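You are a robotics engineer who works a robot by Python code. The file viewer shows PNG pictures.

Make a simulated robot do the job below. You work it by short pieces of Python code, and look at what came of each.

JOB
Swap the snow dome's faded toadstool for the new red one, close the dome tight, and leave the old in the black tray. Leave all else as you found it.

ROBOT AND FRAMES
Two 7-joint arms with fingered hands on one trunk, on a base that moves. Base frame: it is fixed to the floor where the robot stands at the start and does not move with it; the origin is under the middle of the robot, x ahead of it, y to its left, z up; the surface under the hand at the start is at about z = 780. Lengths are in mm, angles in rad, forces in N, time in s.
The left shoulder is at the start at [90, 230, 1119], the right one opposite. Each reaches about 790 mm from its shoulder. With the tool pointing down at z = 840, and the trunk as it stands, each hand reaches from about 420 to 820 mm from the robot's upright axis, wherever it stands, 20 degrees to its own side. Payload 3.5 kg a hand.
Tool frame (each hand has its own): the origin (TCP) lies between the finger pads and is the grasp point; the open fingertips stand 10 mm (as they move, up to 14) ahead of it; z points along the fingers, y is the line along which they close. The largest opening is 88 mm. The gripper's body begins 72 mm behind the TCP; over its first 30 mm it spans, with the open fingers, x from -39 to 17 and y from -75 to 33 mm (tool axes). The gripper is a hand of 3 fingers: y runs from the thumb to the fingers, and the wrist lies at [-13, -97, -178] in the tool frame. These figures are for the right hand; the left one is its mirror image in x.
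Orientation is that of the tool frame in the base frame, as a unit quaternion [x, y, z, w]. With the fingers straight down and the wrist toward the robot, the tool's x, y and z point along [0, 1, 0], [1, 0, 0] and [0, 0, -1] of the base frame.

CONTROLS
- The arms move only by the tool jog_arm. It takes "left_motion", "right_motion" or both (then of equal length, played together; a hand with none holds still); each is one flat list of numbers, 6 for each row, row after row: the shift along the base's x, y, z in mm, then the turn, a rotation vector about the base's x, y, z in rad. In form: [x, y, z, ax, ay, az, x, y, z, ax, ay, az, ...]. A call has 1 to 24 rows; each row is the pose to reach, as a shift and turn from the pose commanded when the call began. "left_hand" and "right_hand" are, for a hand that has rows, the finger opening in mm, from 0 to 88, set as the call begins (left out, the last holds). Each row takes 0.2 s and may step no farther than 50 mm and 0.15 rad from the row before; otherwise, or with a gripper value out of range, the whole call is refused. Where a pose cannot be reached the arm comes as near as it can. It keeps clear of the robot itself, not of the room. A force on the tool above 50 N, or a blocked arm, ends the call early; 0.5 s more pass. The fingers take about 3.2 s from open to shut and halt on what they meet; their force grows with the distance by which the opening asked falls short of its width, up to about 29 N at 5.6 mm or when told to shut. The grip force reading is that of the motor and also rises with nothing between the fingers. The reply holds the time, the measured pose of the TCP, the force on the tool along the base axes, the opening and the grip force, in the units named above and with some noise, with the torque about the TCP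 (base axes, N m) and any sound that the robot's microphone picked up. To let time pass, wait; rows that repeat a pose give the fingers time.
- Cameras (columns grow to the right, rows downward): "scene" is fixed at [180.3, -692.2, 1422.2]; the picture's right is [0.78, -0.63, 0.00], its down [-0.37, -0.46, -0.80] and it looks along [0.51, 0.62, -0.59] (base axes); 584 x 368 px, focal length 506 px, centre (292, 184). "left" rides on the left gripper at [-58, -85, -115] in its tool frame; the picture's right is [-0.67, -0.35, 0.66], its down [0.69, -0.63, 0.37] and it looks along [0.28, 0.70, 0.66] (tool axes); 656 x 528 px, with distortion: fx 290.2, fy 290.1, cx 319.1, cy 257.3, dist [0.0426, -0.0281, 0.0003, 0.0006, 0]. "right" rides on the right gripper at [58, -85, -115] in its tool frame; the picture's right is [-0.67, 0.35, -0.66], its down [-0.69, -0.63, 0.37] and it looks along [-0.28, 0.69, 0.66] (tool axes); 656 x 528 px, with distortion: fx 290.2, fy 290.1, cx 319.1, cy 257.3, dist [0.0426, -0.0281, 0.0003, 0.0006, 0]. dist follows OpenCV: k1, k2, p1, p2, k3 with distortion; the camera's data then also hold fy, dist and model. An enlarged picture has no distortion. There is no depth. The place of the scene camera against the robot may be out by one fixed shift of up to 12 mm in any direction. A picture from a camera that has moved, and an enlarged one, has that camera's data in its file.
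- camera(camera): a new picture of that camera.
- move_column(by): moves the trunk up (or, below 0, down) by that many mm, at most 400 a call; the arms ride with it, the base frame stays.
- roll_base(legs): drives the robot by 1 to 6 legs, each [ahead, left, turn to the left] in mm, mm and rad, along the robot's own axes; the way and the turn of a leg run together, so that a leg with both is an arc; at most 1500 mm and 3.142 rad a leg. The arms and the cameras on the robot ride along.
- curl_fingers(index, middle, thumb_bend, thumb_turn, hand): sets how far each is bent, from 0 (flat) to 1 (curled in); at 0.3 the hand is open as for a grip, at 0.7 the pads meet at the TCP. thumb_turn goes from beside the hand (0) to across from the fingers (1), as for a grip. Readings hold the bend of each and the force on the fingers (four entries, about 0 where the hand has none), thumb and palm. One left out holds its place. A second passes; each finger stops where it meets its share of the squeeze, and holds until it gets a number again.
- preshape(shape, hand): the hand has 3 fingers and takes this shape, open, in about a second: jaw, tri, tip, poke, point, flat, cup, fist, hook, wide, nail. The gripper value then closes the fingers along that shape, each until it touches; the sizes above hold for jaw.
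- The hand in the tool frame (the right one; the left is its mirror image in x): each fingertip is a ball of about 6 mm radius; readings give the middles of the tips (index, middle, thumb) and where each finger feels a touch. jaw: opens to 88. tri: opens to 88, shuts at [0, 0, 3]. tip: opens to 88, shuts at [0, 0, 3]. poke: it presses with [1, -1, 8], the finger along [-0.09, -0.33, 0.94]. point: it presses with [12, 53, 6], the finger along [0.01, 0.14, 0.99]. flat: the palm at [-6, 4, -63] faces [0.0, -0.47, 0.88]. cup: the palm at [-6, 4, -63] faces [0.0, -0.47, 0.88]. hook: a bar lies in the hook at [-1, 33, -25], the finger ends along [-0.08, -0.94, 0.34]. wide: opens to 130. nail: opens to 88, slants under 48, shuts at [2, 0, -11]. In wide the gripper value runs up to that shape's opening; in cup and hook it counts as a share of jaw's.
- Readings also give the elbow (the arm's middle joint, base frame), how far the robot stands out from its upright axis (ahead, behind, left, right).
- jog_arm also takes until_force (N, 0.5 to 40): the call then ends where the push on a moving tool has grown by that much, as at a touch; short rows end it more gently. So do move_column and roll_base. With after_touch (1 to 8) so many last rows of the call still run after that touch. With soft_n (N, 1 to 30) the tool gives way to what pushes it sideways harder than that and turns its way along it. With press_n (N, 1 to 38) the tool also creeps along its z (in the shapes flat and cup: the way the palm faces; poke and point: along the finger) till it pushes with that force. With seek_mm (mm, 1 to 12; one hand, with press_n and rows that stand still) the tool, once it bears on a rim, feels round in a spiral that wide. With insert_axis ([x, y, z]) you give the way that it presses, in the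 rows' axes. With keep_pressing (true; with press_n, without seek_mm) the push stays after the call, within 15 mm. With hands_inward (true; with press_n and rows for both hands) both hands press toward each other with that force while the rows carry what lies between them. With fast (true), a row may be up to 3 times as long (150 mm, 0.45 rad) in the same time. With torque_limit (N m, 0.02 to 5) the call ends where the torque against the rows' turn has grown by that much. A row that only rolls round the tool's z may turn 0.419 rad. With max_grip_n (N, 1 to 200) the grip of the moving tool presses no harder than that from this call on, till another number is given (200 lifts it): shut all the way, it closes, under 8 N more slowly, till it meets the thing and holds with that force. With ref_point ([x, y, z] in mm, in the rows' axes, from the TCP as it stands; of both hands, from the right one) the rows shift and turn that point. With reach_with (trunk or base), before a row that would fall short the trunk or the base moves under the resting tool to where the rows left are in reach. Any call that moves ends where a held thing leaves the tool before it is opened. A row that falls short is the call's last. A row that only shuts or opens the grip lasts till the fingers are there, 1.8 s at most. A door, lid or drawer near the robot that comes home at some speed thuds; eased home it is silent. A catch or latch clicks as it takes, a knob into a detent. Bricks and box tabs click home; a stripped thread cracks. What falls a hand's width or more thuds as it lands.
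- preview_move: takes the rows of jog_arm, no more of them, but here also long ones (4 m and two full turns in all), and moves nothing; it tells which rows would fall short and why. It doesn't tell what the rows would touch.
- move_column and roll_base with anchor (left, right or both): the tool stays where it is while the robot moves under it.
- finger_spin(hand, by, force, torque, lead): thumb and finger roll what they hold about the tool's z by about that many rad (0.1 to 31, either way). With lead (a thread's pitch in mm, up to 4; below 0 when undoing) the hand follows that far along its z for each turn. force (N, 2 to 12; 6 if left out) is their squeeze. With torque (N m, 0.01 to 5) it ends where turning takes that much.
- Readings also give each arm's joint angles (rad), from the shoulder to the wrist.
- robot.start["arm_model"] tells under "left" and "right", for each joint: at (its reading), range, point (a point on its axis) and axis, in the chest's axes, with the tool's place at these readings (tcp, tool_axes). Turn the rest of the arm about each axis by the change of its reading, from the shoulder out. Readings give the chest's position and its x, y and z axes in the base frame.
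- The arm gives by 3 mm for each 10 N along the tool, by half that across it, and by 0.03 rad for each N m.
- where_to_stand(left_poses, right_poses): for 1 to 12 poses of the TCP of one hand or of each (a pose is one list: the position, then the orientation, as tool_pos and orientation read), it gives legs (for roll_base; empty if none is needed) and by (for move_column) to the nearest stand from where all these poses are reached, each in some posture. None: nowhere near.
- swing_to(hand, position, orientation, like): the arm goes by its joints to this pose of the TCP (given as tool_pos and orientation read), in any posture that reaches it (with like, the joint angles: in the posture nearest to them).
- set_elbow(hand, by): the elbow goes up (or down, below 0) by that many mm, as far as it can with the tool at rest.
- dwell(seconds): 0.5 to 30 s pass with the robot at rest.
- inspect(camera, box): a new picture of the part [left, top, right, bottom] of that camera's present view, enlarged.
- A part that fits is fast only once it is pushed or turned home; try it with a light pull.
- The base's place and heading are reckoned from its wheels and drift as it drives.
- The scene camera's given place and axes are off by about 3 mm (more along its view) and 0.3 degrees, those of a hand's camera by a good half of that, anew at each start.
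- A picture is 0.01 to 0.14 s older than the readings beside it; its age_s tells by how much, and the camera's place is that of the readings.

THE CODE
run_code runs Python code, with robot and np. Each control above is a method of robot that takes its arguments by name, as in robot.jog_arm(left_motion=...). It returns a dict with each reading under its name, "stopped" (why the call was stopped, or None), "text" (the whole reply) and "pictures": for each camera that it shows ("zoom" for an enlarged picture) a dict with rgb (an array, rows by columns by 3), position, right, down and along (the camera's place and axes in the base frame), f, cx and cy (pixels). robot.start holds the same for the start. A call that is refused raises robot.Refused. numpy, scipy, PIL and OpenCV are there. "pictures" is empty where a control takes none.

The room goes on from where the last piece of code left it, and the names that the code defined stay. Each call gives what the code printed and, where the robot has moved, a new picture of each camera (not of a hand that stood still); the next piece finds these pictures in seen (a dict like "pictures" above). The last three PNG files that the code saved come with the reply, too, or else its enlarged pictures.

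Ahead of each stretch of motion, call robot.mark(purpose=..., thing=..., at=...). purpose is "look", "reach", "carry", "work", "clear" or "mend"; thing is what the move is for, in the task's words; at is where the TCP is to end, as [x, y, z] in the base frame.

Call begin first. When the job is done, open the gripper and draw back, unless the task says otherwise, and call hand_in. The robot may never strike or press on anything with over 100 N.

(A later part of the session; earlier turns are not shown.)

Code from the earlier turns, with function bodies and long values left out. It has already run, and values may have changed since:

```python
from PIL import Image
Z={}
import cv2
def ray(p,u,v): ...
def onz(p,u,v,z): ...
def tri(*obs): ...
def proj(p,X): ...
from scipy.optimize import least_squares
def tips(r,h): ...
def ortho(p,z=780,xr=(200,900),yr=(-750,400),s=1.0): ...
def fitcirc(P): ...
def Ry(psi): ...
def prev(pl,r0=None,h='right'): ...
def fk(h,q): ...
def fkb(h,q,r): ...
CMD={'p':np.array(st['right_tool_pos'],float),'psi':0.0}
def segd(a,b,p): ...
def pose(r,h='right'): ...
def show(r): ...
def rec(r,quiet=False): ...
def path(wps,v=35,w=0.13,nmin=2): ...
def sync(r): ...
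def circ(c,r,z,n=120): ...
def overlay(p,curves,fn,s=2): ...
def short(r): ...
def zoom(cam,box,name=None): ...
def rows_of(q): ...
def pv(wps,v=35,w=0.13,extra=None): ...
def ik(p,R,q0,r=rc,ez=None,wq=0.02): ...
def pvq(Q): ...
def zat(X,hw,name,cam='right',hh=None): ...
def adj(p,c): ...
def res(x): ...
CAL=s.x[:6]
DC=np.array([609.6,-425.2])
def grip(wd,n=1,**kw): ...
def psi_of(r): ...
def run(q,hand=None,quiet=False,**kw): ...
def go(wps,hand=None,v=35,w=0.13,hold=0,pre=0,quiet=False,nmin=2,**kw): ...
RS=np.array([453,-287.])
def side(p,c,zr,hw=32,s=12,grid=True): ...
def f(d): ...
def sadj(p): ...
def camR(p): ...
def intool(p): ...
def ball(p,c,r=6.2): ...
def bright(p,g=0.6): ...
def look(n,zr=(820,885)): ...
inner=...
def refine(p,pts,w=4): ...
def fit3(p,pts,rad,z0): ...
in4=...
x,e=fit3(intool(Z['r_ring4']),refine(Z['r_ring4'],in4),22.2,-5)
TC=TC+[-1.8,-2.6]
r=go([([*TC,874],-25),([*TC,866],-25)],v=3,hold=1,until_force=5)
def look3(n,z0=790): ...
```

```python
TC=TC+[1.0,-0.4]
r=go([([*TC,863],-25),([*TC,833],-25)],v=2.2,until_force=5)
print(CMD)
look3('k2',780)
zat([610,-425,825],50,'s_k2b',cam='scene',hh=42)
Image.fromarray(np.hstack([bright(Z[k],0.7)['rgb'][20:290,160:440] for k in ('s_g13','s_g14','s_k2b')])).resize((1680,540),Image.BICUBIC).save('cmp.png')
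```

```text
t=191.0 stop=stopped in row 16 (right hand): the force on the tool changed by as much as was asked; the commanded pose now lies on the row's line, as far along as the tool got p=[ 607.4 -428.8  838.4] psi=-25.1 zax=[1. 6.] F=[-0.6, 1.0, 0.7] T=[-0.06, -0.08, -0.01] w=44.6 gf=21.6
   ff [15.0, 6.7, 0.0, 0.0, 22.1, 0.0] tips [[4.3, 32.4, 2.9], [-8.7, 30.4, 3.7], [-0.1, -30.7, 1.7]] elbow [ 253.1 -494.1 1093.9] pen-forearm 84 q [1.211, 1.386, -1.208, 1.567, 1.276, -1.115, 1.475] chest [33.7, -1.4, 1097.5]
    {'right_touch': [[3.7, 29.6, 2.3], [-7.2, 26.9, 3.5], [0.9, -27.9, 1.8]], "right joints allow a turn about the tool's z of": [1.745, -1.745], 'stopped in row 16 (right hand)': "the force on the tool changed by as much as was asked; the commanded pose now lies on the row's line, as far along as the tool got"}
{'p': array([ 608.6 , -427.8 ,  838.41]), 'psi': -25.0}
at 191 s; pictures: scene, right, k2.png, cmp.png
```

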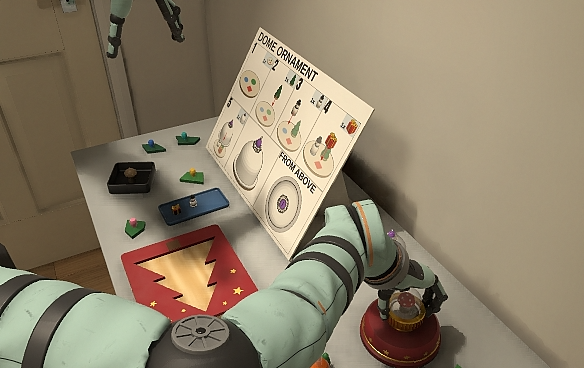

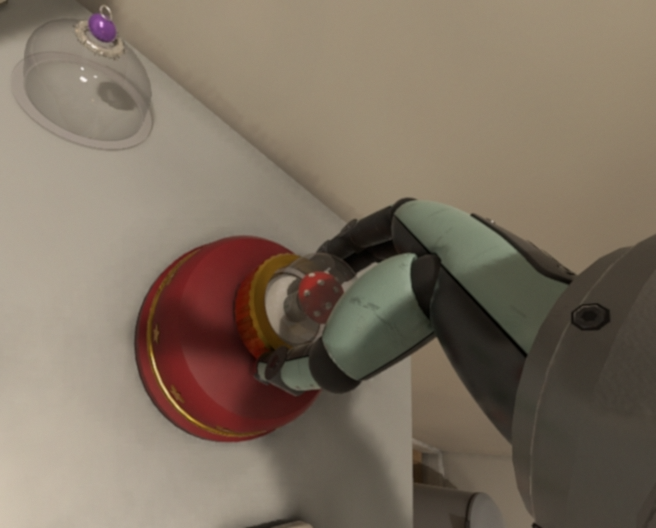

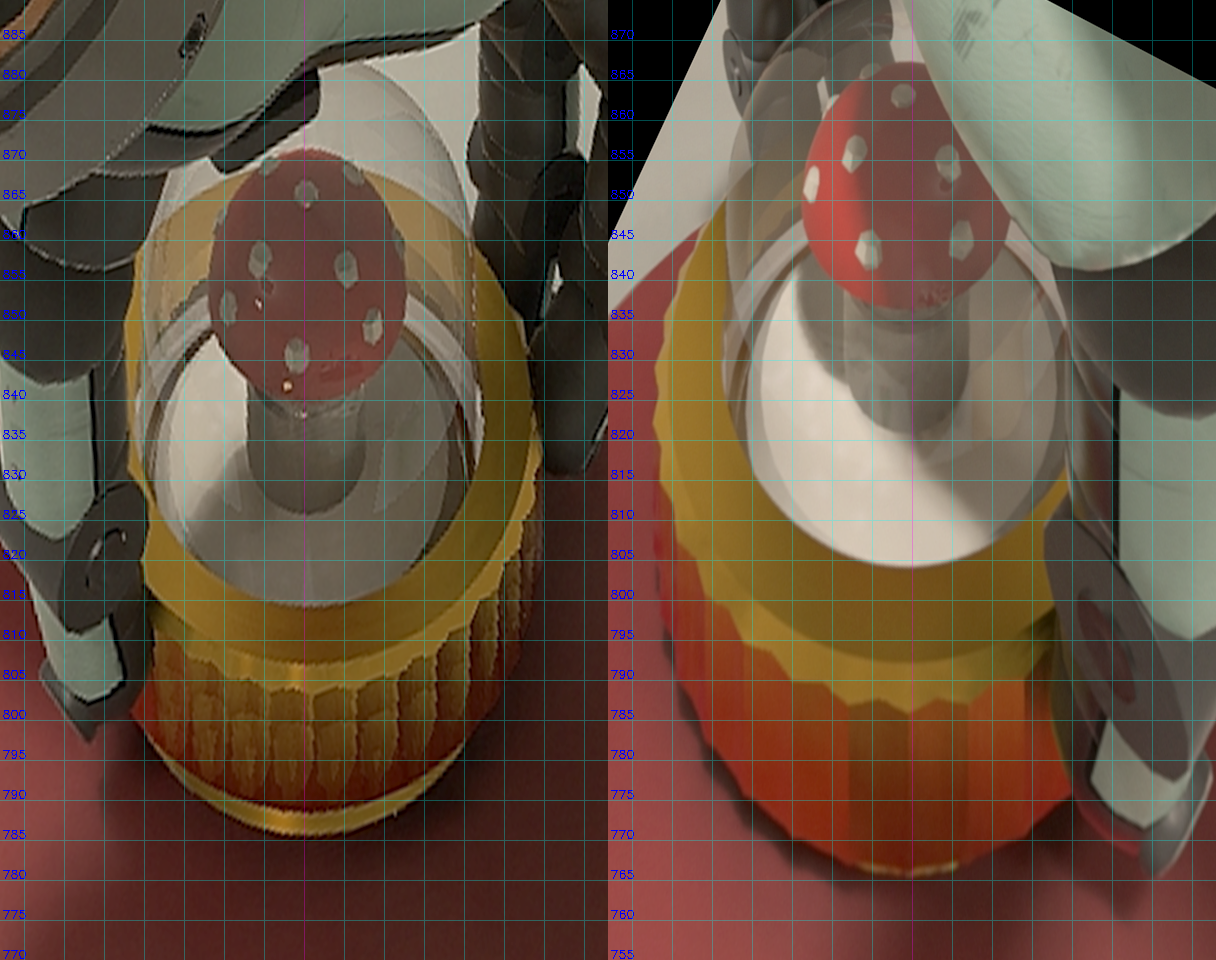

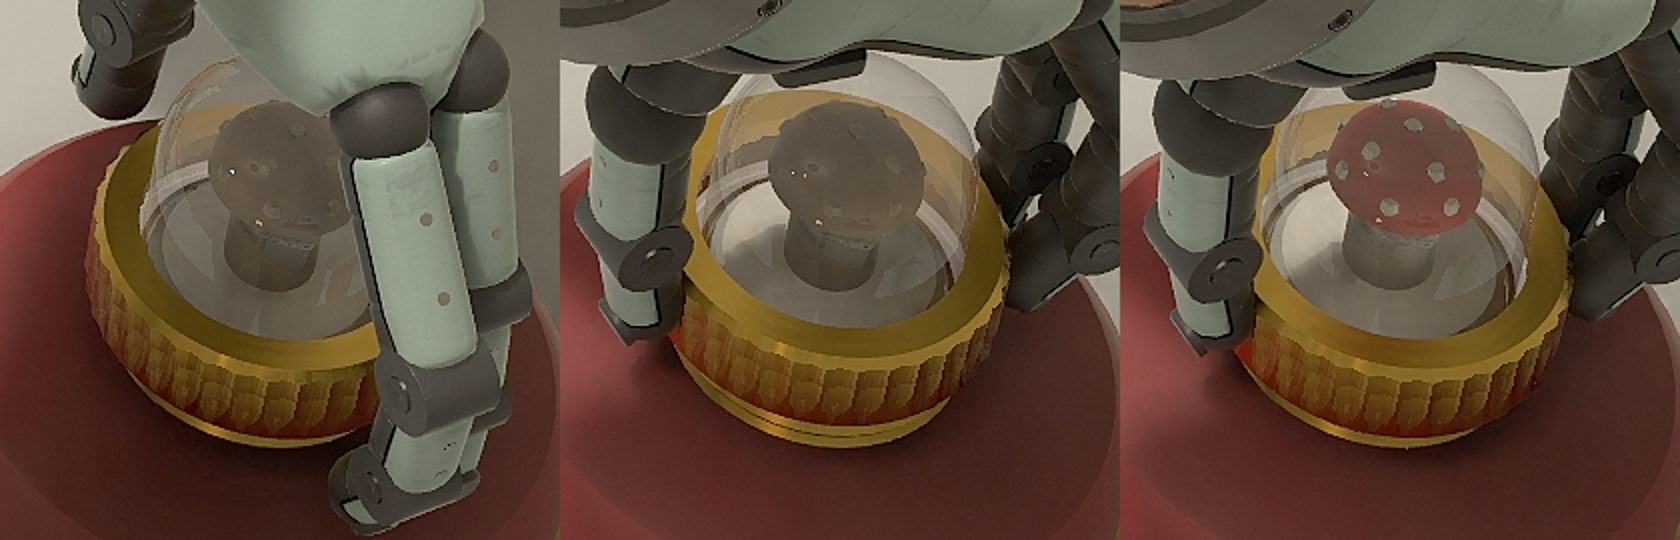

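```python
def stroke(a1,off=None,push=0.0,w=0.132,lead=3.05,hold=0,**kw):
    a0=CMD['psi'];p0=CMD['p'].copy();Q=path([(p0,a1)],w=w)
    off=DC-p0[:2]
    for q in Q:
        da=np.radians(q[3]-a0);c,s=np.cos(da),np.sin(da)
        q[:2]=DC-np.array([[c,-s],[s,c]])@off;q[2]=p0[2]-push+lead*(q[3]-a0)/360
    if hold: Q=np.vstack([Q]+[Q[-1]]*hold)
    return run(Q,**kw)
robot.mark(purpose='work',thing="screw the dome's ring on",at=[*DC,837])
r=stroke(-105,push=1.0,hold=2,torque_limit=0.35)
zat([610,-425,825],50,'s_k3',cam='scene',hh=42)
Image.fromarray(np.hstack([bright(Z[k],0.7)['rgb'][20:290,160:440] for k in ('s_g13','s_g10','s_k3')])).resize((1680,540),Image.BICUBIC).save('cmp.png')
```

```text
t=193.7 stop=None p=[ 607.  -425.   838.6] psi=-104.9 zax=[ 2. -0.] F=[-0.6, 0.9, 2.3] T=[0.0, -0.03, 0.04] w=44.5 gf=21.9
   ff [14.0, 7.0, 0.0, 0.0, 22.0, 0.1] tips [[5.7, 30.9, 3.6], [-10.7, 29.8, 3.1], [-1.6, -32.2, 2.5]] elbow [ 343.3 -401.  1075. ] pen-forearm 121 q [1.447, 0.974, -1.337, 1.044, 1.859, -2.176, 2.972] chest [34.0, -0.9, 1097.5]
    {'left_mean force': [-0.24, 0.08, 0.0], 'right_mean force': [-1.11, 1.2, 2.63], 'right_touch': [[3.8, 28.4, 2.8], [-8.7, 26.9, 3.0], [-0.8, -27.2, 1.1]], "right joints allow a turn about the tool's z of": [0.524, -3.142]}
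at 194 s; pictures: scene, right, cmp.png
```

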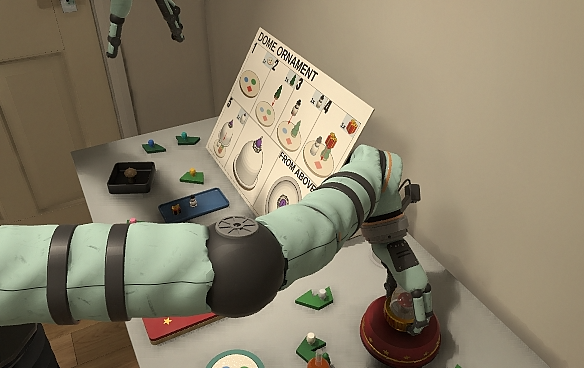

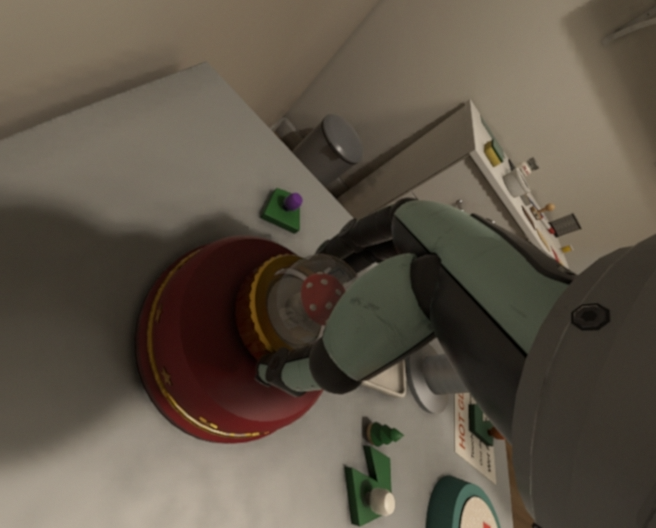

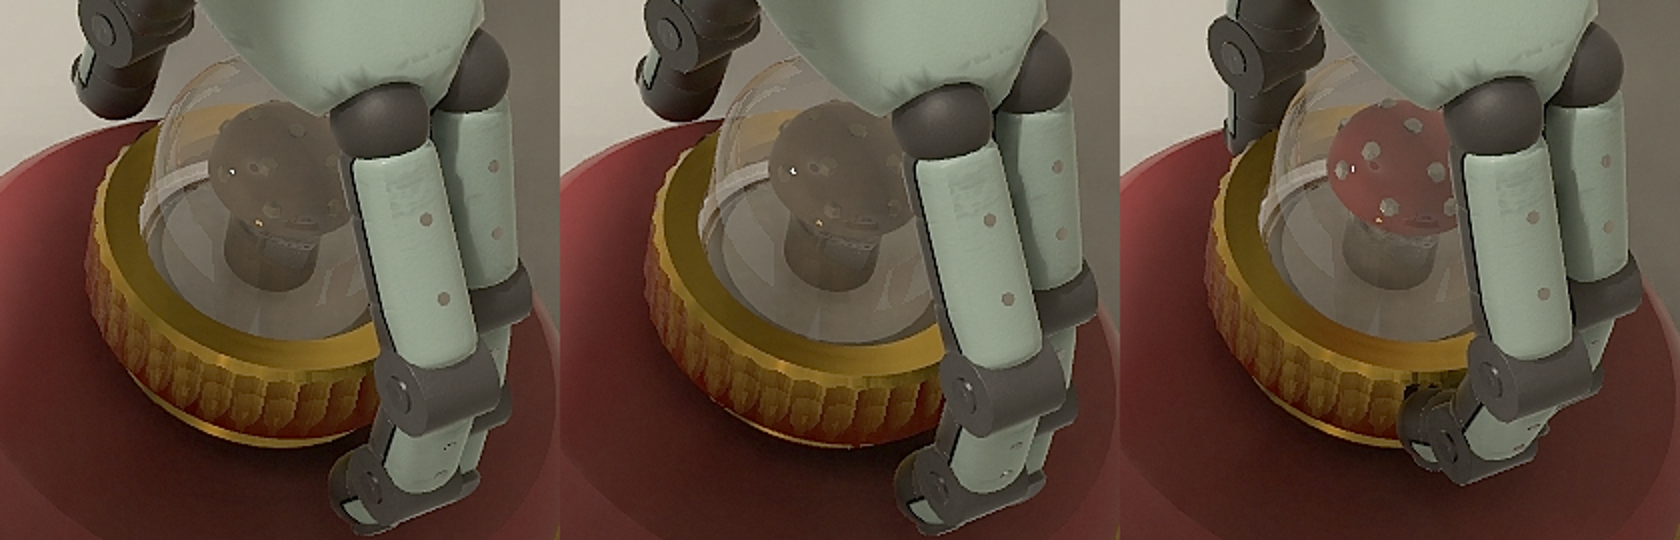

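```python
def regrip(z,a=65):
    robot.mark(purpose='work',thing="new grip on the dome's ring",at=[*DC,z])
    p0=np.r_[CMD['p'],CMD['psi']];p0[2]+=0.8
    P=path([(CMD['p'],a)],w=0.2)
    # recentre while the fingers open, then a pure roll
    pre=[p0]*2+[p0+(np.r_[DC,z,CMD['psi']]-p0)*k for k in (0.2,0.6,1)]
    P[:,:3]=[*DC,z];Q=np.vstack(pre+[P])
    t=pvq(Q)
    if not t.startswith('every'): print(t);return None
    r=run(Q,hand=74)
    if r['stopped'] or short(r): return None
    return grip(35,max_grip_n=24)
if regrip(836.3):
    r=stroke(-105,push=0.4,torque_limit=0.35)
    zat([610,-425,825],50,'s_k4',cam='scene',hh=42)
    Image.fromarray(np.hstack([bright(Z[k],0.7)['rgb'][20:290,160:440] for k in ('s_g10','s_g8','s_k4')])).resize((1680,540),Image.BICUBIC).save('cmp.png')
```

```text
t=199.5 stop=None p=[ 608.  -426.1  835.6] psi=64.9 zax=[-0. -2.] F=[0.2, -0.6, 0.4] T=[-0.03, -0.01, 0.02] w=73.9 gf=0.0
   ff [0.0, 0.0, 0.0, 0.0, 0.1, 0.0] tips [[4.9, 43.0, 3.2], [-8.4, 43.1, 3.9], [0.7, -43.3, 1.9]] elbow [ 298.4 -448.8 1045.7] pen-forearm 70 q [1.159, 1.103, -0.846, 0.764, 2.496, -1.571, -0.915] chest [35.3, -2.1, 1098.4]
    {"right joints allow a turn about the tool's z of": [3.491, -0.175]}
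t=200.8 stop=None p=[ 607.5 -426.3  835.6] psi=64.9 zax=[-0. -2.] F=[-1.5, 0.6, -0.4] T=[-0.03, 0.01, 0.02] w=47.3 gf=23.8
   ff [14.6, 8.0, 0.0, 0.0, 23.2, 0.0] tips [[5.1, 31.7, 4.1], [-8.9, 32.1, 3.2], [-0.7, -30.9, 3.3]] elbow [ 298.4 -448.8 1045.7] pen-forearm 70 q [1.159, 1.103, -0.846, 0.763, 2.496, -1.571, -0.915] chest [35.0, -2.1, 1098.4]
    {'left_mean force': [0.25, -0.07, 0.01], 'right_mean force': [-0.3, 0.2, 0.19], 'right_touch': [[3.8, 29.1, 3.6], [-9.3, 28.2, 2.9], [0.1, -27.5, 2.6]], "right joints allow a turn about the tool's z of": [3.491, -0.175]}
t=205.9 stop=None p=[ 609.5 -426.1  833.5] psi=-105.4 zax=[-0. -2.] F=[4.4, 0.9, 0.1] T=[-0.02, 0.01, 0.01] w=44.8 gf=23.7
   ff [14.8, 7.3, 0.1, 0.0, 23.7, 0.0] tips [[6.0, 30.7, 3.1], [-8.5, 31.9, 2.5], [-0.5, -32.3, 2.5]] elbow [ 347.6 -397.9 1081.3] pen-forearm 126 q [1.475, 0.97, -1.405, 1.028, 1.88, -2.131, 2.96] chest [36.5, -1.3, 1097.1]
    {'right_touch': [[4.8, 27.8, 3.4], [-8.2, 28.0, 3.4], [-0.8, -29.2, 1.6]], "right joints allow a turn about the tool's z of": [0.349, -3.142]}
at 206 s; pictures: scene, right, cmp.png
```

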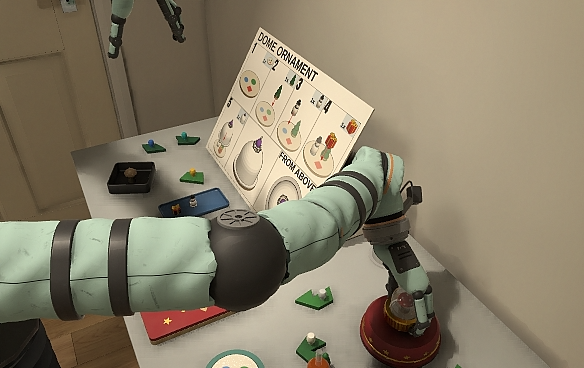

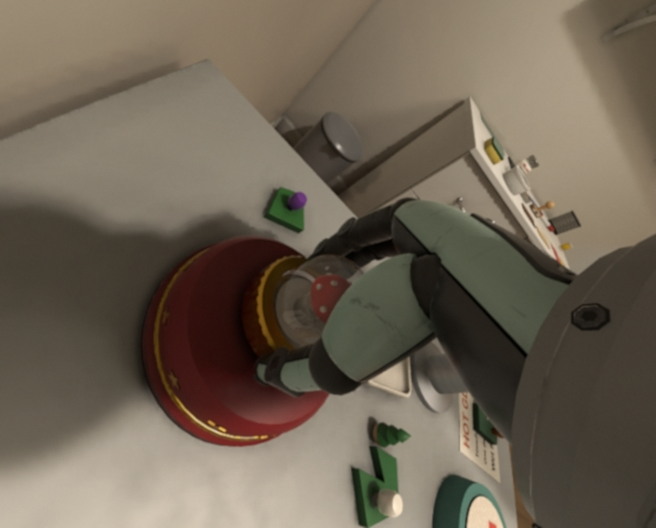

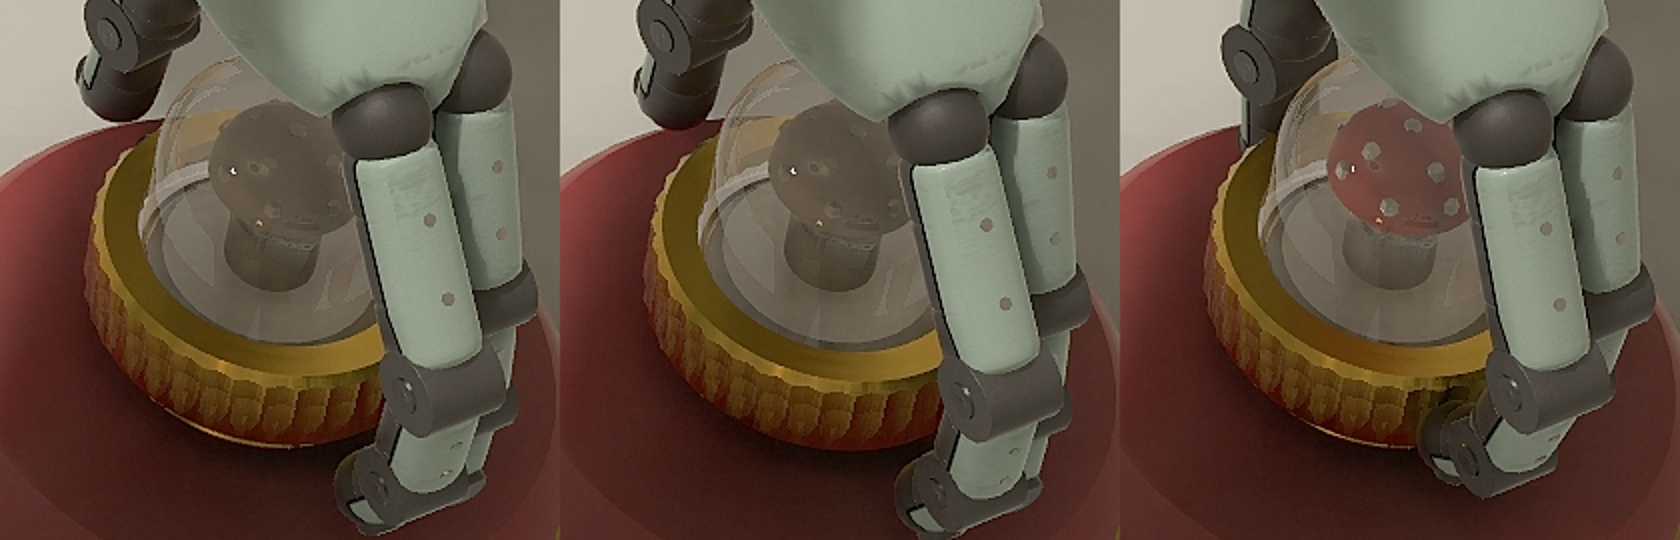

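```python
for z in (834.8,833.4):
    if not regrip(z): break
    r=stroke(-105,push=0.2,torque_limit=0.35)
    if r['stopped']: break
zat([610,-425,825],50,'s_k5',cam='scene',hh=42)
Image.fromarray(np.hstack([bright(Z[k],0.7)['rgb'][20:368,110:390] for k in ('s_g8','s_g1','s_k5')])).resize((1680,696),Image.BICUBIC).save('cmp.png')
```

```text
t=211.5 stop=None p=[ 608.  -425.7  834.2] psi=65.3 zax=[4. 7.] F=[-0.4, -0.7, 0.5] T=[0.0, 0.0, 0.01] w=74.9 gf=0.0
   ff [0.1, 0.0, 0.0, 0.0, 0.0, 0.0] tips [[4.3, 42.4, 4.4], [-9.0, 43.4, 2.8], [-0.7, -44.3, 1.8]] elbow [ 295.7 -452.9 1046.8] pen-forearm 70 q [1.164, 1.108, -0.871, 0.763, 2.524, -1.562, -0.932] chest [34.6, -2.4, 1098.0]
    {"right joints allow a turn about the tool's z of": [3.316, -0.175]}
t=212.8 stop=None p=[ 607.6 -426.4  834.2] psi=64.9 zax=[-1.  4.] F=[0.0, -2.6, 0.2] T=[-0.03, 0.02, 0.0] w=47.3 gf=23.1
   ff [13.3, 8.3, 0.0, 0.0, 23.0, 0.0] tips [[4.9, 32.2, 3.6], [-9.2, 31.7, 3.0], [0.4, -31.1, 2.7]] elbow [ 295.7 -452.9 1046.8] pen-forearm 70 q [1.166, 1.11, -0.873, 0.764, 2.519, -1.56, -0.927] chest [34.4, -2.9, 1098.1]
    {'left_mean force': [0.0, 0.15, -0.09], 'right_mean force': [-0.04, -0.18, -0.26], 'right_touch': [[5.3, 28.2, 3.5], [-8.3, 28.1, 2.9], [-0.2, -27.8, 3.0]], "right joints allow a turn about the tool's z of": [3.316, -0.175]}
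t=217.7 stop=None p=[ 609.4 -425.2  831.2] psi=-105.1 zax=[0. 2.] F=[-0.3, -0.6, 1.6] T=[-0.03, -0.01, 0.02] w=45.5 gf=23.6
   ff [14.2, 9.6, 0.1, 0.0, 23.3, 0.1] tips [[4.9, 32.2, 3.6], [-8.8, 30.7, 4.0], [0.4, -31.1, 2.7]] elbow [ 347.7 -393.  1083.4] pen-forearm 129 q [1.485, 0.965, -1.436, 1.016, 1.883, -2.101, 2.941] chest [35.6, -0.2, 1097.8]
    {'right_touch': [[5.4, 28.5, 3.6], [-7.8, 28.3, 3.6], [0.2, -28.4, 2.3]], "right joints allow a turn about the tool's z of": [0.349, -3.142]}
t=222.9 stop=None p=[ 608.8 -424.6  832.4] psi=64.9 zax=[-3.  3.] F=[0.1, 0.2, -0.9] T=[0.01, -0.01, 0.03] w=72.5 gf=0.0
   ff [0.0, 0.0, 0.1, 0.1, 0.0, 0.0] tips [[5.1, 42.5, 2.7], [-10.0, 42.9, 3.8], [0.4, -44.1, 1.8]] elbow [ 299.1 -451.4 1048.8] pen-forearm 70 q [1.171, 1.112, -0.895, 0.763, 2.531, -1.55, -0.932] chest [35.7, -0.6, 1097.3]
    {"right joints allow a turn about the tool's z of": [3.316, -0.175]}
t=224.2 stop=None p=[ 607.9 -424.7  831.8] psi=64.7 zax=[-6.  1.] F=[-1.4, 0.1, -0.2] T=[0.0, 0.01, 0.0] w=46.9 gf=23.7
   ff [16.2, 6.7, 0.0, 0.0, 22.9, 0.0] tips [[5.0, 31.3, 2.9], [-10.0, 30.7, 3.3], [0.9, -32.0, 2.2]] elbow [ 298.7 -453.7 1050.6] pen-forearm 72 q [1.171, 1.114, -0.897, 0.766, 2.527, -1.548, -0.927] chest [35.3, -0.6, 1097.3]
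    {'left_mean force': [-0.05, -0.12, -0.03], 'right_mean force': [-0.1, 0.36, -0.08], 'right_touch': [[4.8, 28.1, 2.2], [-8.4, 27.9, 2.9], [-0.4, -28.4, 3.4]], "right joints allow a turn about the tool's z of": [3.316, -0.175]}
t=229.3 stop=None p=[ 609.4 -424.8  830.8] psi=-105.4 zax=[ 4. -1.] F=[5.0, -1.9, 0.3] T=[-0.03, -0.06, 0.05] w=45.2 gf=24.2
   ff [16.7, 7.1, 0.0, 0.0, 23.8, 0.0] tips [[6.4, 31.0, 2.5], [-9.1, 30.6, 3.5], [0.9, -32.0, 2.2]] elbow [ 347.1 -397.1 1085.5] pen-forearm 128 q [1.487, 0.972, -1.44, 1.028, 1.885, -2.101, 2.951] chest [37.7, -0.3, 1096.9]
    {'right_touch': [[5.7, 27.7, 2.2], [-8.4, 27.6, 3.0], [0.0, -29.5, 1.7]], "right joints allow a turn about the tool's z of": [0.349, -3.142]}
at 229 s; pictures: scene, cmp.png
```

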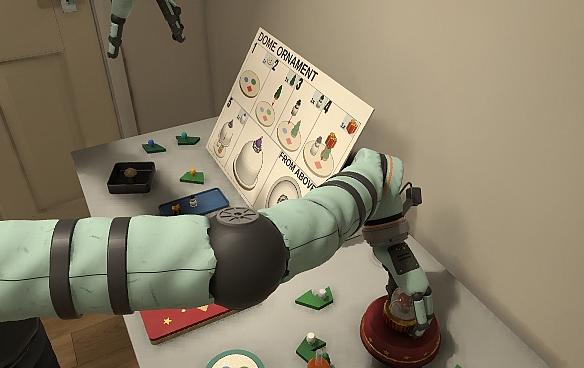

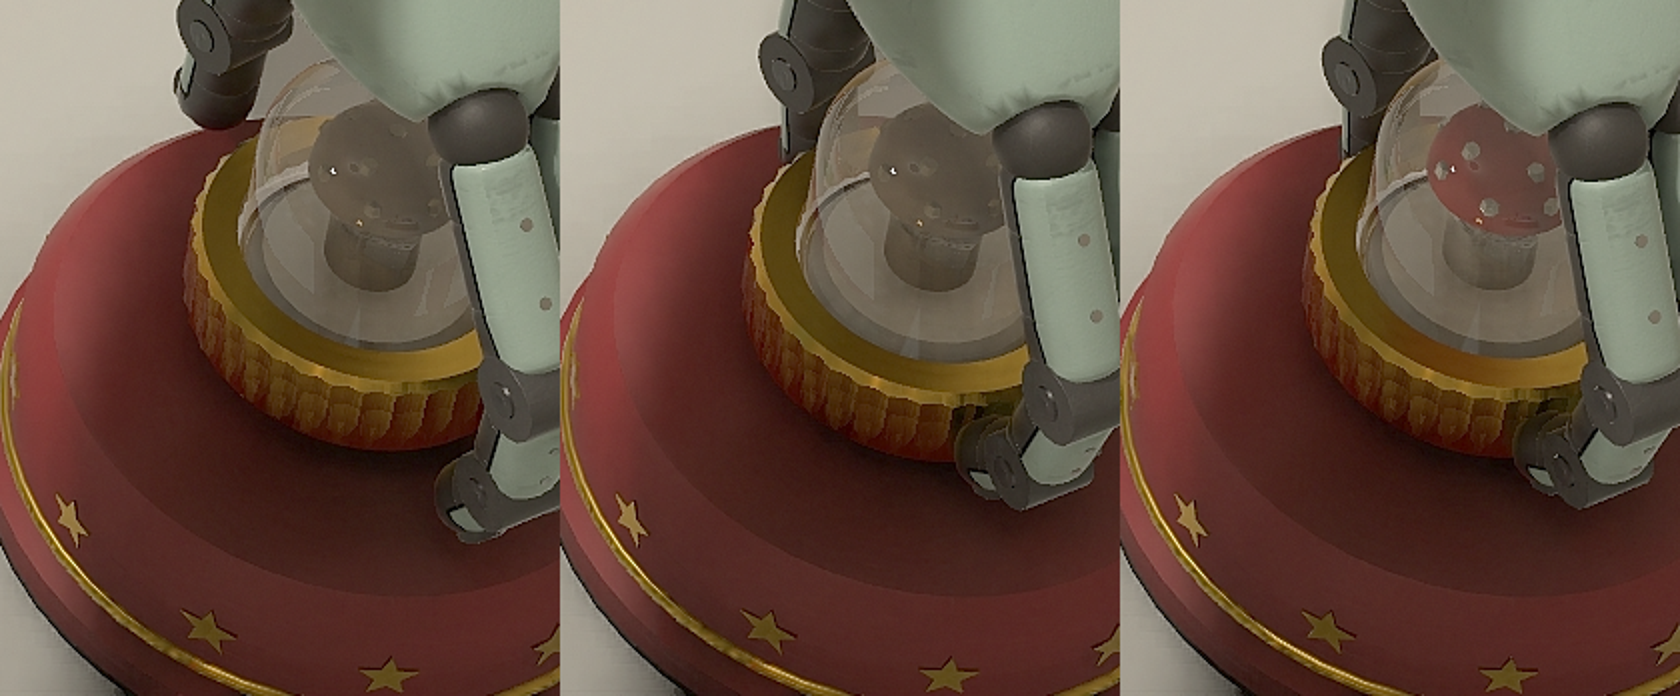

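```python
if regrip(832.3):
    robot.mark(purpose='work',thing="tighten the dome's ring",at=[*DC,831])
    r=stroke(-35,push=0.1,torque_limit=0.22)
    if not r['stopped']:
        r=stroke(-100,w=0.055,torque_limit=0.22)
    print(CMD)
zat([610,-425,825],50,'s_k6',cam='scene',hh=42)
Image.fromarray(np.hstack([bright(Z[k],0.7)['rgb'][20:368,110:390] for k in ('s_g0','s_g2','s_k6')])).resize((1680,696),Image.BICUBIC).save('cmp.png')
```

```text
t=235.2 stop=None p=[ 608.6 -425.4  831.2] psi=65.2 zax=[3. 3.] F=[-0.3, -0.1, 0.5] T=[-0.03, 0.02, 0.0] w=73.1 gf=0.1
   ff [0.0, 0.0, 0.0, 0.0, 0.0, 0.0] tips [[4.7, 42.5, 2.0], [-10.2, 42.8, 3.1], [-0.4, -43.6, 1.7]] elbow [ 298.5 -452.5 1047.8] pen-forearm 70 q [1.168, 1.114, -0.895, 0.766, 2.534, -1.545, -0.944] chest [34.5, -2.0, 1097.2]
    {"right joints allow a turn about the tool's z of": [3.316, -0.175]}
t=236.5 stop=None p=[ 608.6 -425.9  830.9] psi=64.9 zax=[4. 1.] F=[0.2, -0.7, 0.2] T=[0.01, -0.03, 0.05] w=47.1 gf=24.1
   ff [14.9, 7.3, 0.0, 0.0, 22.9, 0.1] tips [[4.6, 32.1, 3.9], [-10.0, 31.9, 3.4], [-0.2, -31.5, 3.2]] elbow [ 298.5 -452.5 1047.8] pen-forearm 70 q [1.168, 1.115, -0.897, 0.768, 2.531, -1.541, -0.941] chest [34.5, -2.2, 1097.2]
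    {'left_mean force': [-0.16, -0.13, -0.17], 'right_mean force': [0.27, 0.26, 0.21], 'right_touch': [[4.9, 29.4, 3.9], [-8.6, 28.0, 2.8], [-0.3, -28.9, 3.1]], "right joints allow a turn about the tool's z of": [3.316, -0.175]}
t=239.7 stop=None p=[ 607.7 -425.7  830.2] psi=-35.1 zax=[ 3. -1.] F=[2.8, 1.2, 0.1] T=[0.02, 0.03, 0.05] w=45.3 gf=23.9
   ff [16.5, 6.8, 0.0, 0.1, 22.0, 0.0] tips [[6.1, 31.8, 4.5], [-9.0, 30.8, 3.8], [-0.2, -31.5, 3.2]] elbow [ 262.7 -487.1 1094.5] pen-forearm 86 q [1.264, 1.34, -1.279, 1.56, 1.255, -1.248, 1.74] chest [34.9, -2.3, 1098.7]
    {'right_touch': [[6.1, 28.7, 3.4], [-8.3, 27.6, 2.4], [-0.2, -28.1, 3.0]], "right joints allow a turn about the tool's z of": [1.571, -1.92]}
t=243.9 stop=stopped in row 18 (right hand): the torque grew by the amount asked; the commanded pose is now the measured one p=[ 609.4 -425.3  830.8] psi=-89.5 zax=[2. 4.] F=[2.5, 0.8, 1.0] T=[-0.04, 0.02, 0.24] w=44.6 gf=24.2
   ff [15.5, 6.5, 0.0, 0.0, 23.4, 0.0] tips [[6.3, 30.6, 3.8], [-9.0, 30.8, 3.8], [-0.3, -30.9, 3.0]] elbow [ 329.3 -423.7 1082.7] pen-forearm 114 q [1.436, 1.065, -1.389, 1.218, 1.7, -1.965, 2.73] chest [35.6, -1.4, 1097.9]
    {'right_touch': [[5.9, 29.3, 3.9], [-8.1, 28.3, 3.4], [0.7, -27.8, 1.6]], "right joints allow a turn about the tool's z of": [0.349, -2.793], 'stopped in row 18 (right hand)': 'the torque grew by the amount asked; the commanded pose is now the measured one'}
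{'p': array([ 609.4, -425.3,  830.8]), 'psi': -89.54140566063532}
at 244 s; pictures: scene, right, cmp.png
```

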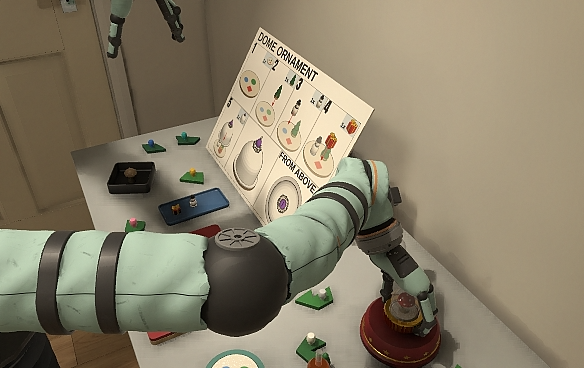

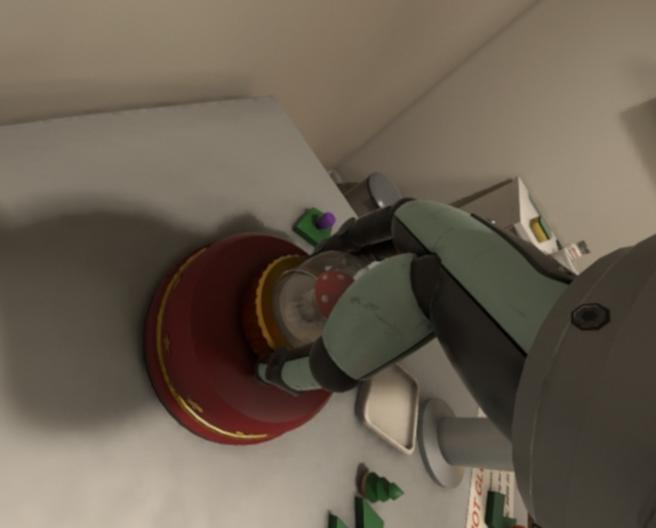

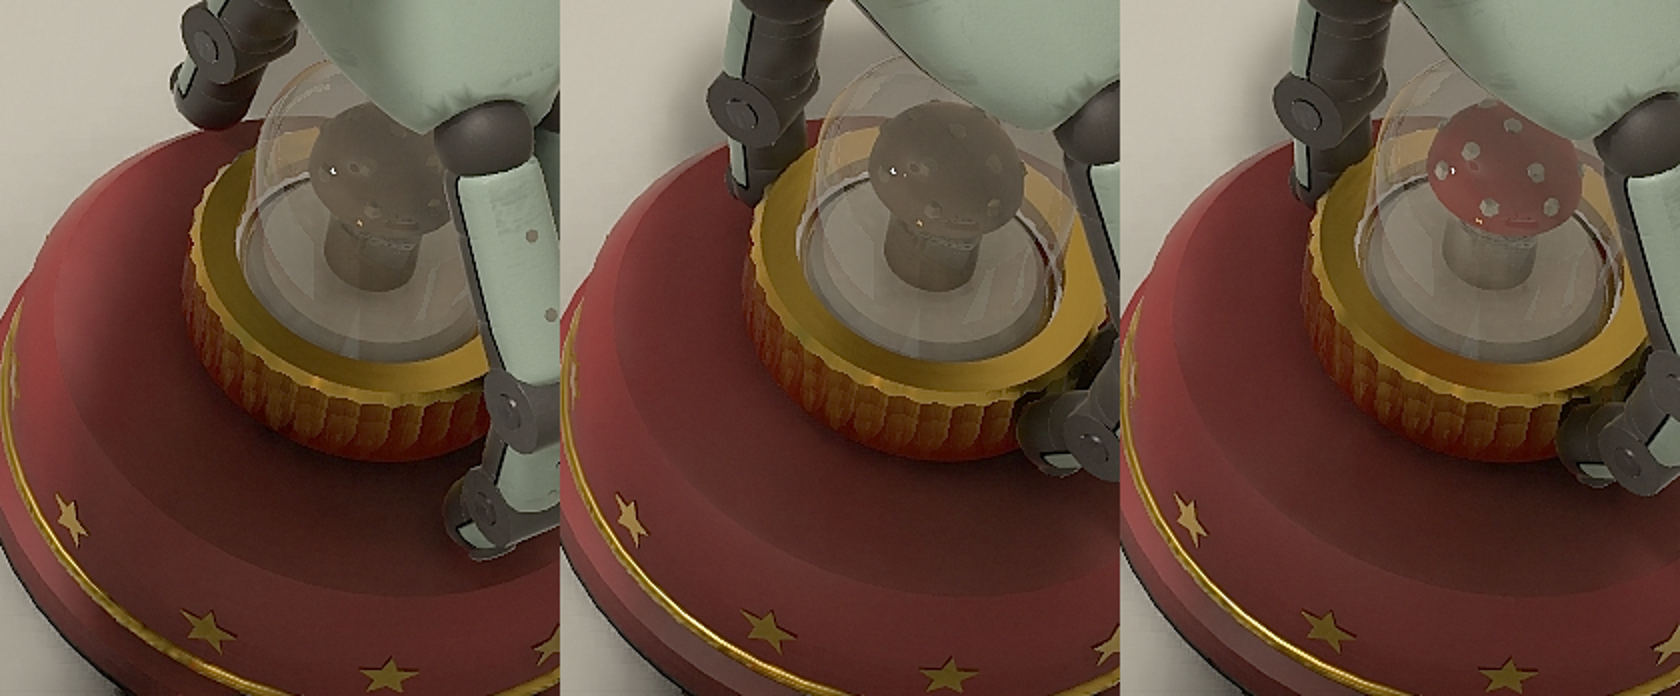

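```python
zoom('right',[185,235,365,390],'r_k6')
r=stroke(CMD['psi']-12,w=0.02,torque_limit=0.2)
print(CMD,[l for l in r['text'].split('\n') if any(w in l.lower() for w in ('sound','click','crack'))])
zoom('right',[185,235,365,390],'r_k7')
zat([610,-425,825],50,'s_k7',cam='scene',hh=42)
Image.fromarray(np.hstack([bright(Z[k],0.7)['rgb'][20:368,110:390] for k in ('s_g0','s_k6','s_k7')])).resize((1680,696),Image.BICUBIC).save('cmp.png')
Image.fromarray(np.hstack([bright(Z[k],0.7)['rgb'] for k in ('r_k6','r_k7')])).save('cmp2.png')
```

```text
t=246.2 stop=stopped in row 7 (right hand): the torque grew by the amount asked; the commanded pose is now the measured one p=[ 609.5 -425.1  830.6] psi=-95.0 zax=[0. 2.] F=[0.9, -0.1, -0.1] T=[-0.01, -0.02, 0.45] w=44.3 gf=24.5
   ff [16.1, 7.4, 0.1, 0.1, 24.4, 0.0] tips [[6.8, 30.8, 4.5], [-9.0, 30.8, 3.8], [-0.3, -30.9, 3.0]] elbow [ 337.7 -411.4 1083.5] pen-forearm 120 q [1.452, 1.026, -1.401, 1.148, 1.759, -2.019, 2.806] chest [35.1, -1.4, 1098.0]
    {'right_touch': [[6.1, 29.0, 4.5], [-8.0, 28.5, 2.6], [-1.4, -28.3, 2.0]], "right joints allow a turn about the tool's z of": [0.524, -2.967], 'stopped in row 7 (right hand)': 'the torque grew by the amount asked; the commanded pose is now the measured one'}
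{'p': array([ 609.5, -425.1,  830.6]), 'psi': -95.04382093370717} []
at 246 s; pictures: scene, right, cmp.png, cmp2.png
```

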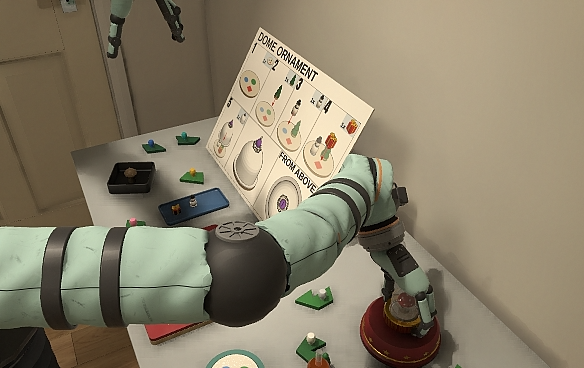

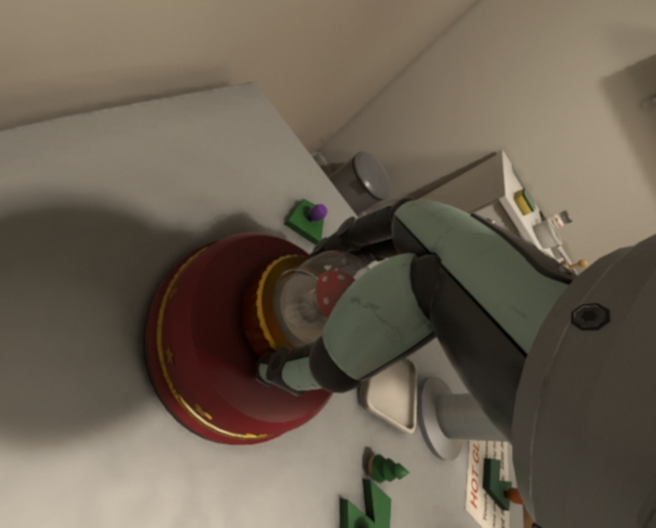

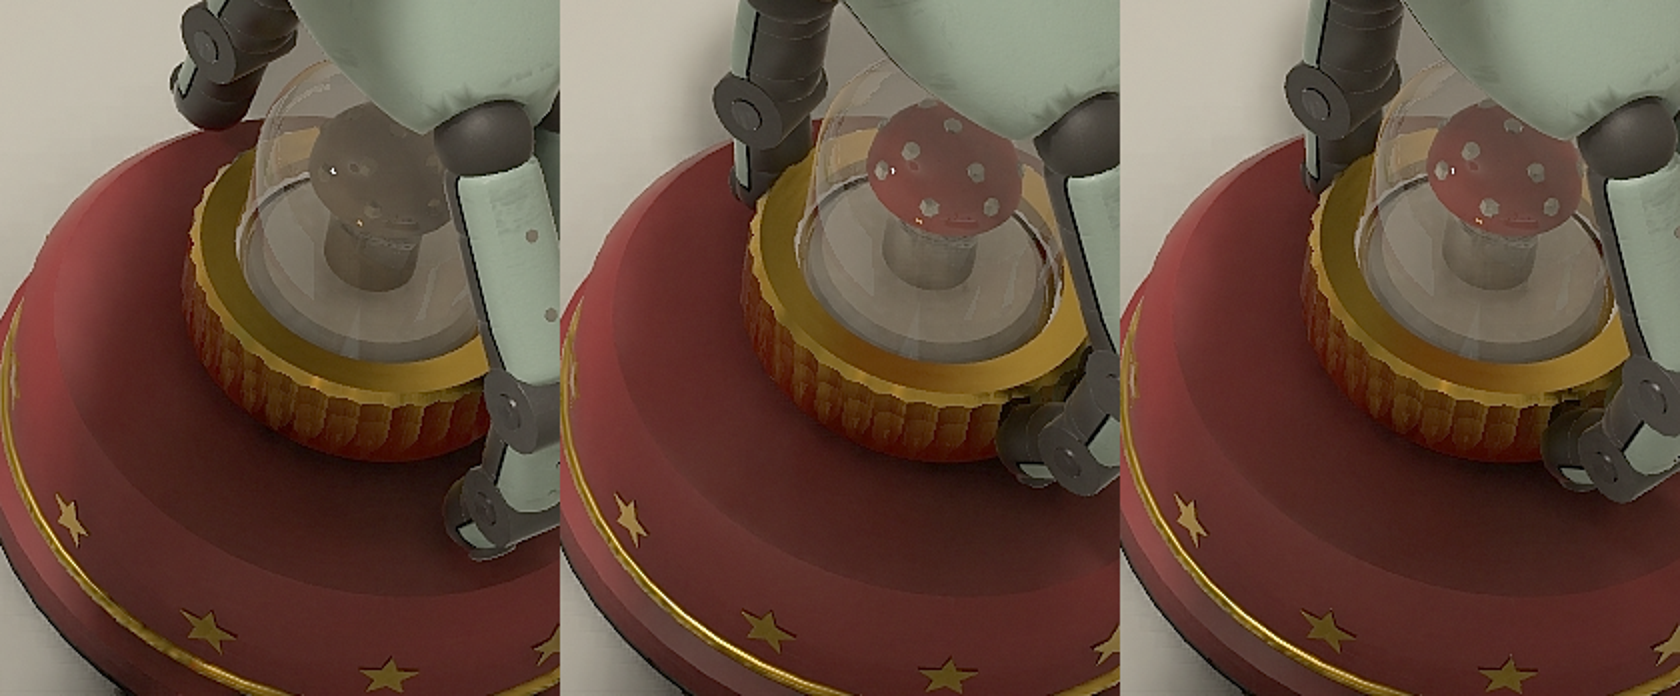

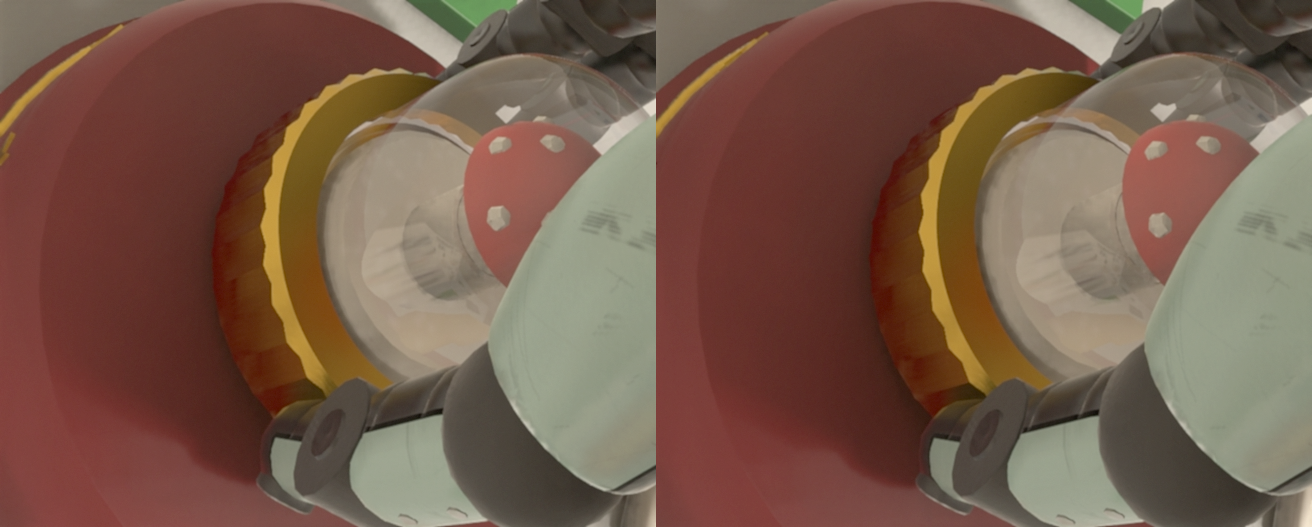

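```python
from scipy.ndimage import map_coordinates as mc, gaussian_filter as gf
def feat(im):
    g=np.log(im.astype('f8')[...,1]+6);return gf(g,1.0)-gf(g,5)
def reg(a,b,mask):
    ys,xs=np.nonzero(mask);A=feat(a)[ys,xs];B=feat(b)
    s=least_squares(lambda x:x[2]*mc(B,[ys+x[1],xs+x[0]],order=3)-A,[0.01,0.01,1.],diff_step=None,loss='soft_l1',f_scale=0.05);return s.x[:2]
m=np.zeros((368,584),'u1');cv2.fillPoly(m,[np.array([(203,150),(230,155),(250,185),(295,196),(295,255),(250,246),(208,205)])],1)
mb=np.zeros((368,584),'u1');mb[265:368,125:330]=1
now=np.mean([zat([610,-425,825],50,'tmp',cam='scene',hh=42)['rgb'].astype('f8') for i in range(3)],0)
for k,im in [('g1',Z['s_g1']['rgb']),('g2 (+20deg)',Z['s_g2']['rgb']),('g8 (+340)',Z['s_g8']['rgb']),('k5',Z['s_k5']['rgb']),('k7',Z['s_k7']['rgb']),('now',now)]:
    print(k,np.round(reg(Z['s_g0']['rgb'],im,m),3).tolist(),np.round(reg(Z['s_g0']['rgb'],im,mb),3).tolist())
Image.fromarray(now.astype('u1')).save('a.png')
```

```text
g1 [0.001, 0.028] [0.01, 0.01]
g2 (+20deg) [0.004, -0.346] [-0.026, -0.047]
g8 (+340) [1.094, -5.405] [-0.005, 0.002]
k5 [-2.182, -3.503] [-0.241, -0.0]
k7 [2.671, 1.971] [-0.33, -0.009]
now [2.673, 1.996] [-0.326, -0.002]
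at 246 s; pictures: a.png
```

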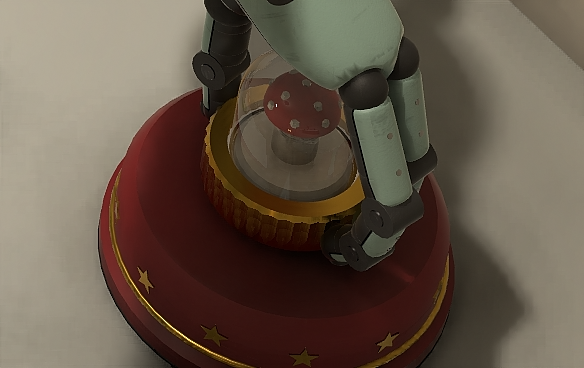

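```python
def edge(im):
    b=im.astype('f8')[...,2];out=[]
    for x in range(275,335):
        c=gf(b[:,x],0.8);y0=185+np.argmin(np.gradient(c)[185:212])
        hi=c[y0-4:y0-2].mean();lo=c[y0+3:y0+5].mean()
        out.append(y0-2.5+((c[y0-2:y0+3]-lo)/(hi-lo)).sum())
    return np.array(out)
e0=edge(Z['s_g0']['rgb'])
for k,im in [('g1',Z['s_g1']['rgb']),('g2 (+20deg)',Z['s_g2']['rgb']),('g3 (+95)',Z['s_g3']['rgb']),('g8 (+340)',Z['s_g8']['rgb']),('k5 (160 before now)',Z['s_k5']['rgb']),('k6 (5.5 before)',Z['s_k6']['rgb']),('k7',Z['s_k7']['rgb']),('now',now)]:
    d=edge(im)-e0;print(k,round(np.mean(d),3),round(np.std(d)/np.sqrt(30),3))
```

```text
g1 -0.271 0.799
g2 (+20deg) 1.611 0.988
g3 (+95) 4.152 1.289
g8 (+340) -0.865 1.156
k5 (160 before now) -1.053 0.834
k6 (5.5 before) 0.434 1.68
k7 3.055 6.065
now -2.562 2.039
at 246 s; pictures: none, as the robot has not moved
```

```python
m=np.zeros((368,584),'u1');pl=np.array([(229,146),(233,160),(241,174),(254,187),(272,196),(292,201),(312,201)])
cv2.polylines(m,[pl],False,1,7)
def reg2(a,b,mask,dx,ch=2):
    ys,xs=np.nonzero(mask);A=gf(a.astype('f8')[...,ch],1.0)[ys,xs];B=gf(b.astype('f8')[...,ch],1.0)
    s=least_squares(lambda x:x[1]*mc(B,[ys+x[0],xs+dx-0.2*x[0]],order=3)+x[2]-A,[0.01,1.,0]);return round(s.x[0],3)
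for k,im,dx in [('g1',Z['s_g1']['rgb'],0),('g2 (+20deg)',Z['s_g2']['rgb'],0),('k5 (160 before now)',Z['s_k5']['rgb'],-.24),('k6 (5.5 before)',Z['s_k6']['rgb'],-.3),('k7',Z['s_k7']['rgb'],-.33),('now',now,-.33)]:
    print(k,[reg2(Z[ref]['rgb'],im,m,d_) for ref in ('s_g0','s_g1') for d_ in (0,dx)])
v=bright(Z['s_g0'])['rgb'].copy();cv2.polylines(v,[pl],False,(0,255,255),1)
Image.fromarray(v[100:270,190:370]).resize((900,850),Image.BICUBIC).save('a.png')
```

```text
g1 [np.float64(0.026), np.float64(0.026), np.float64(0.0), np.float64(0.0)]
g2 (+20deg) [np.float64(-0.127), np.float64(-0.127), np.float64(-0.175), np.float64(-0.175)]
k5 (160 before now) [np.float64(-1.989), np.float64(-2.159), np.float64(-2.004), np.float64(-2.172)]
k6 (5.5 before) [np.float64(0.76), np.float64(0.56), np.float64(0.713), np.float64(0.515)]
k7 [np.float64(0.782), np.float64(0.548), np.float64(0.736), np.float64(0.504)]
now [np.float64(0.764), np.float64(0.53), np.float64(0.719), np.float64(0.488)]
at 246 s; pictures: a.png
```

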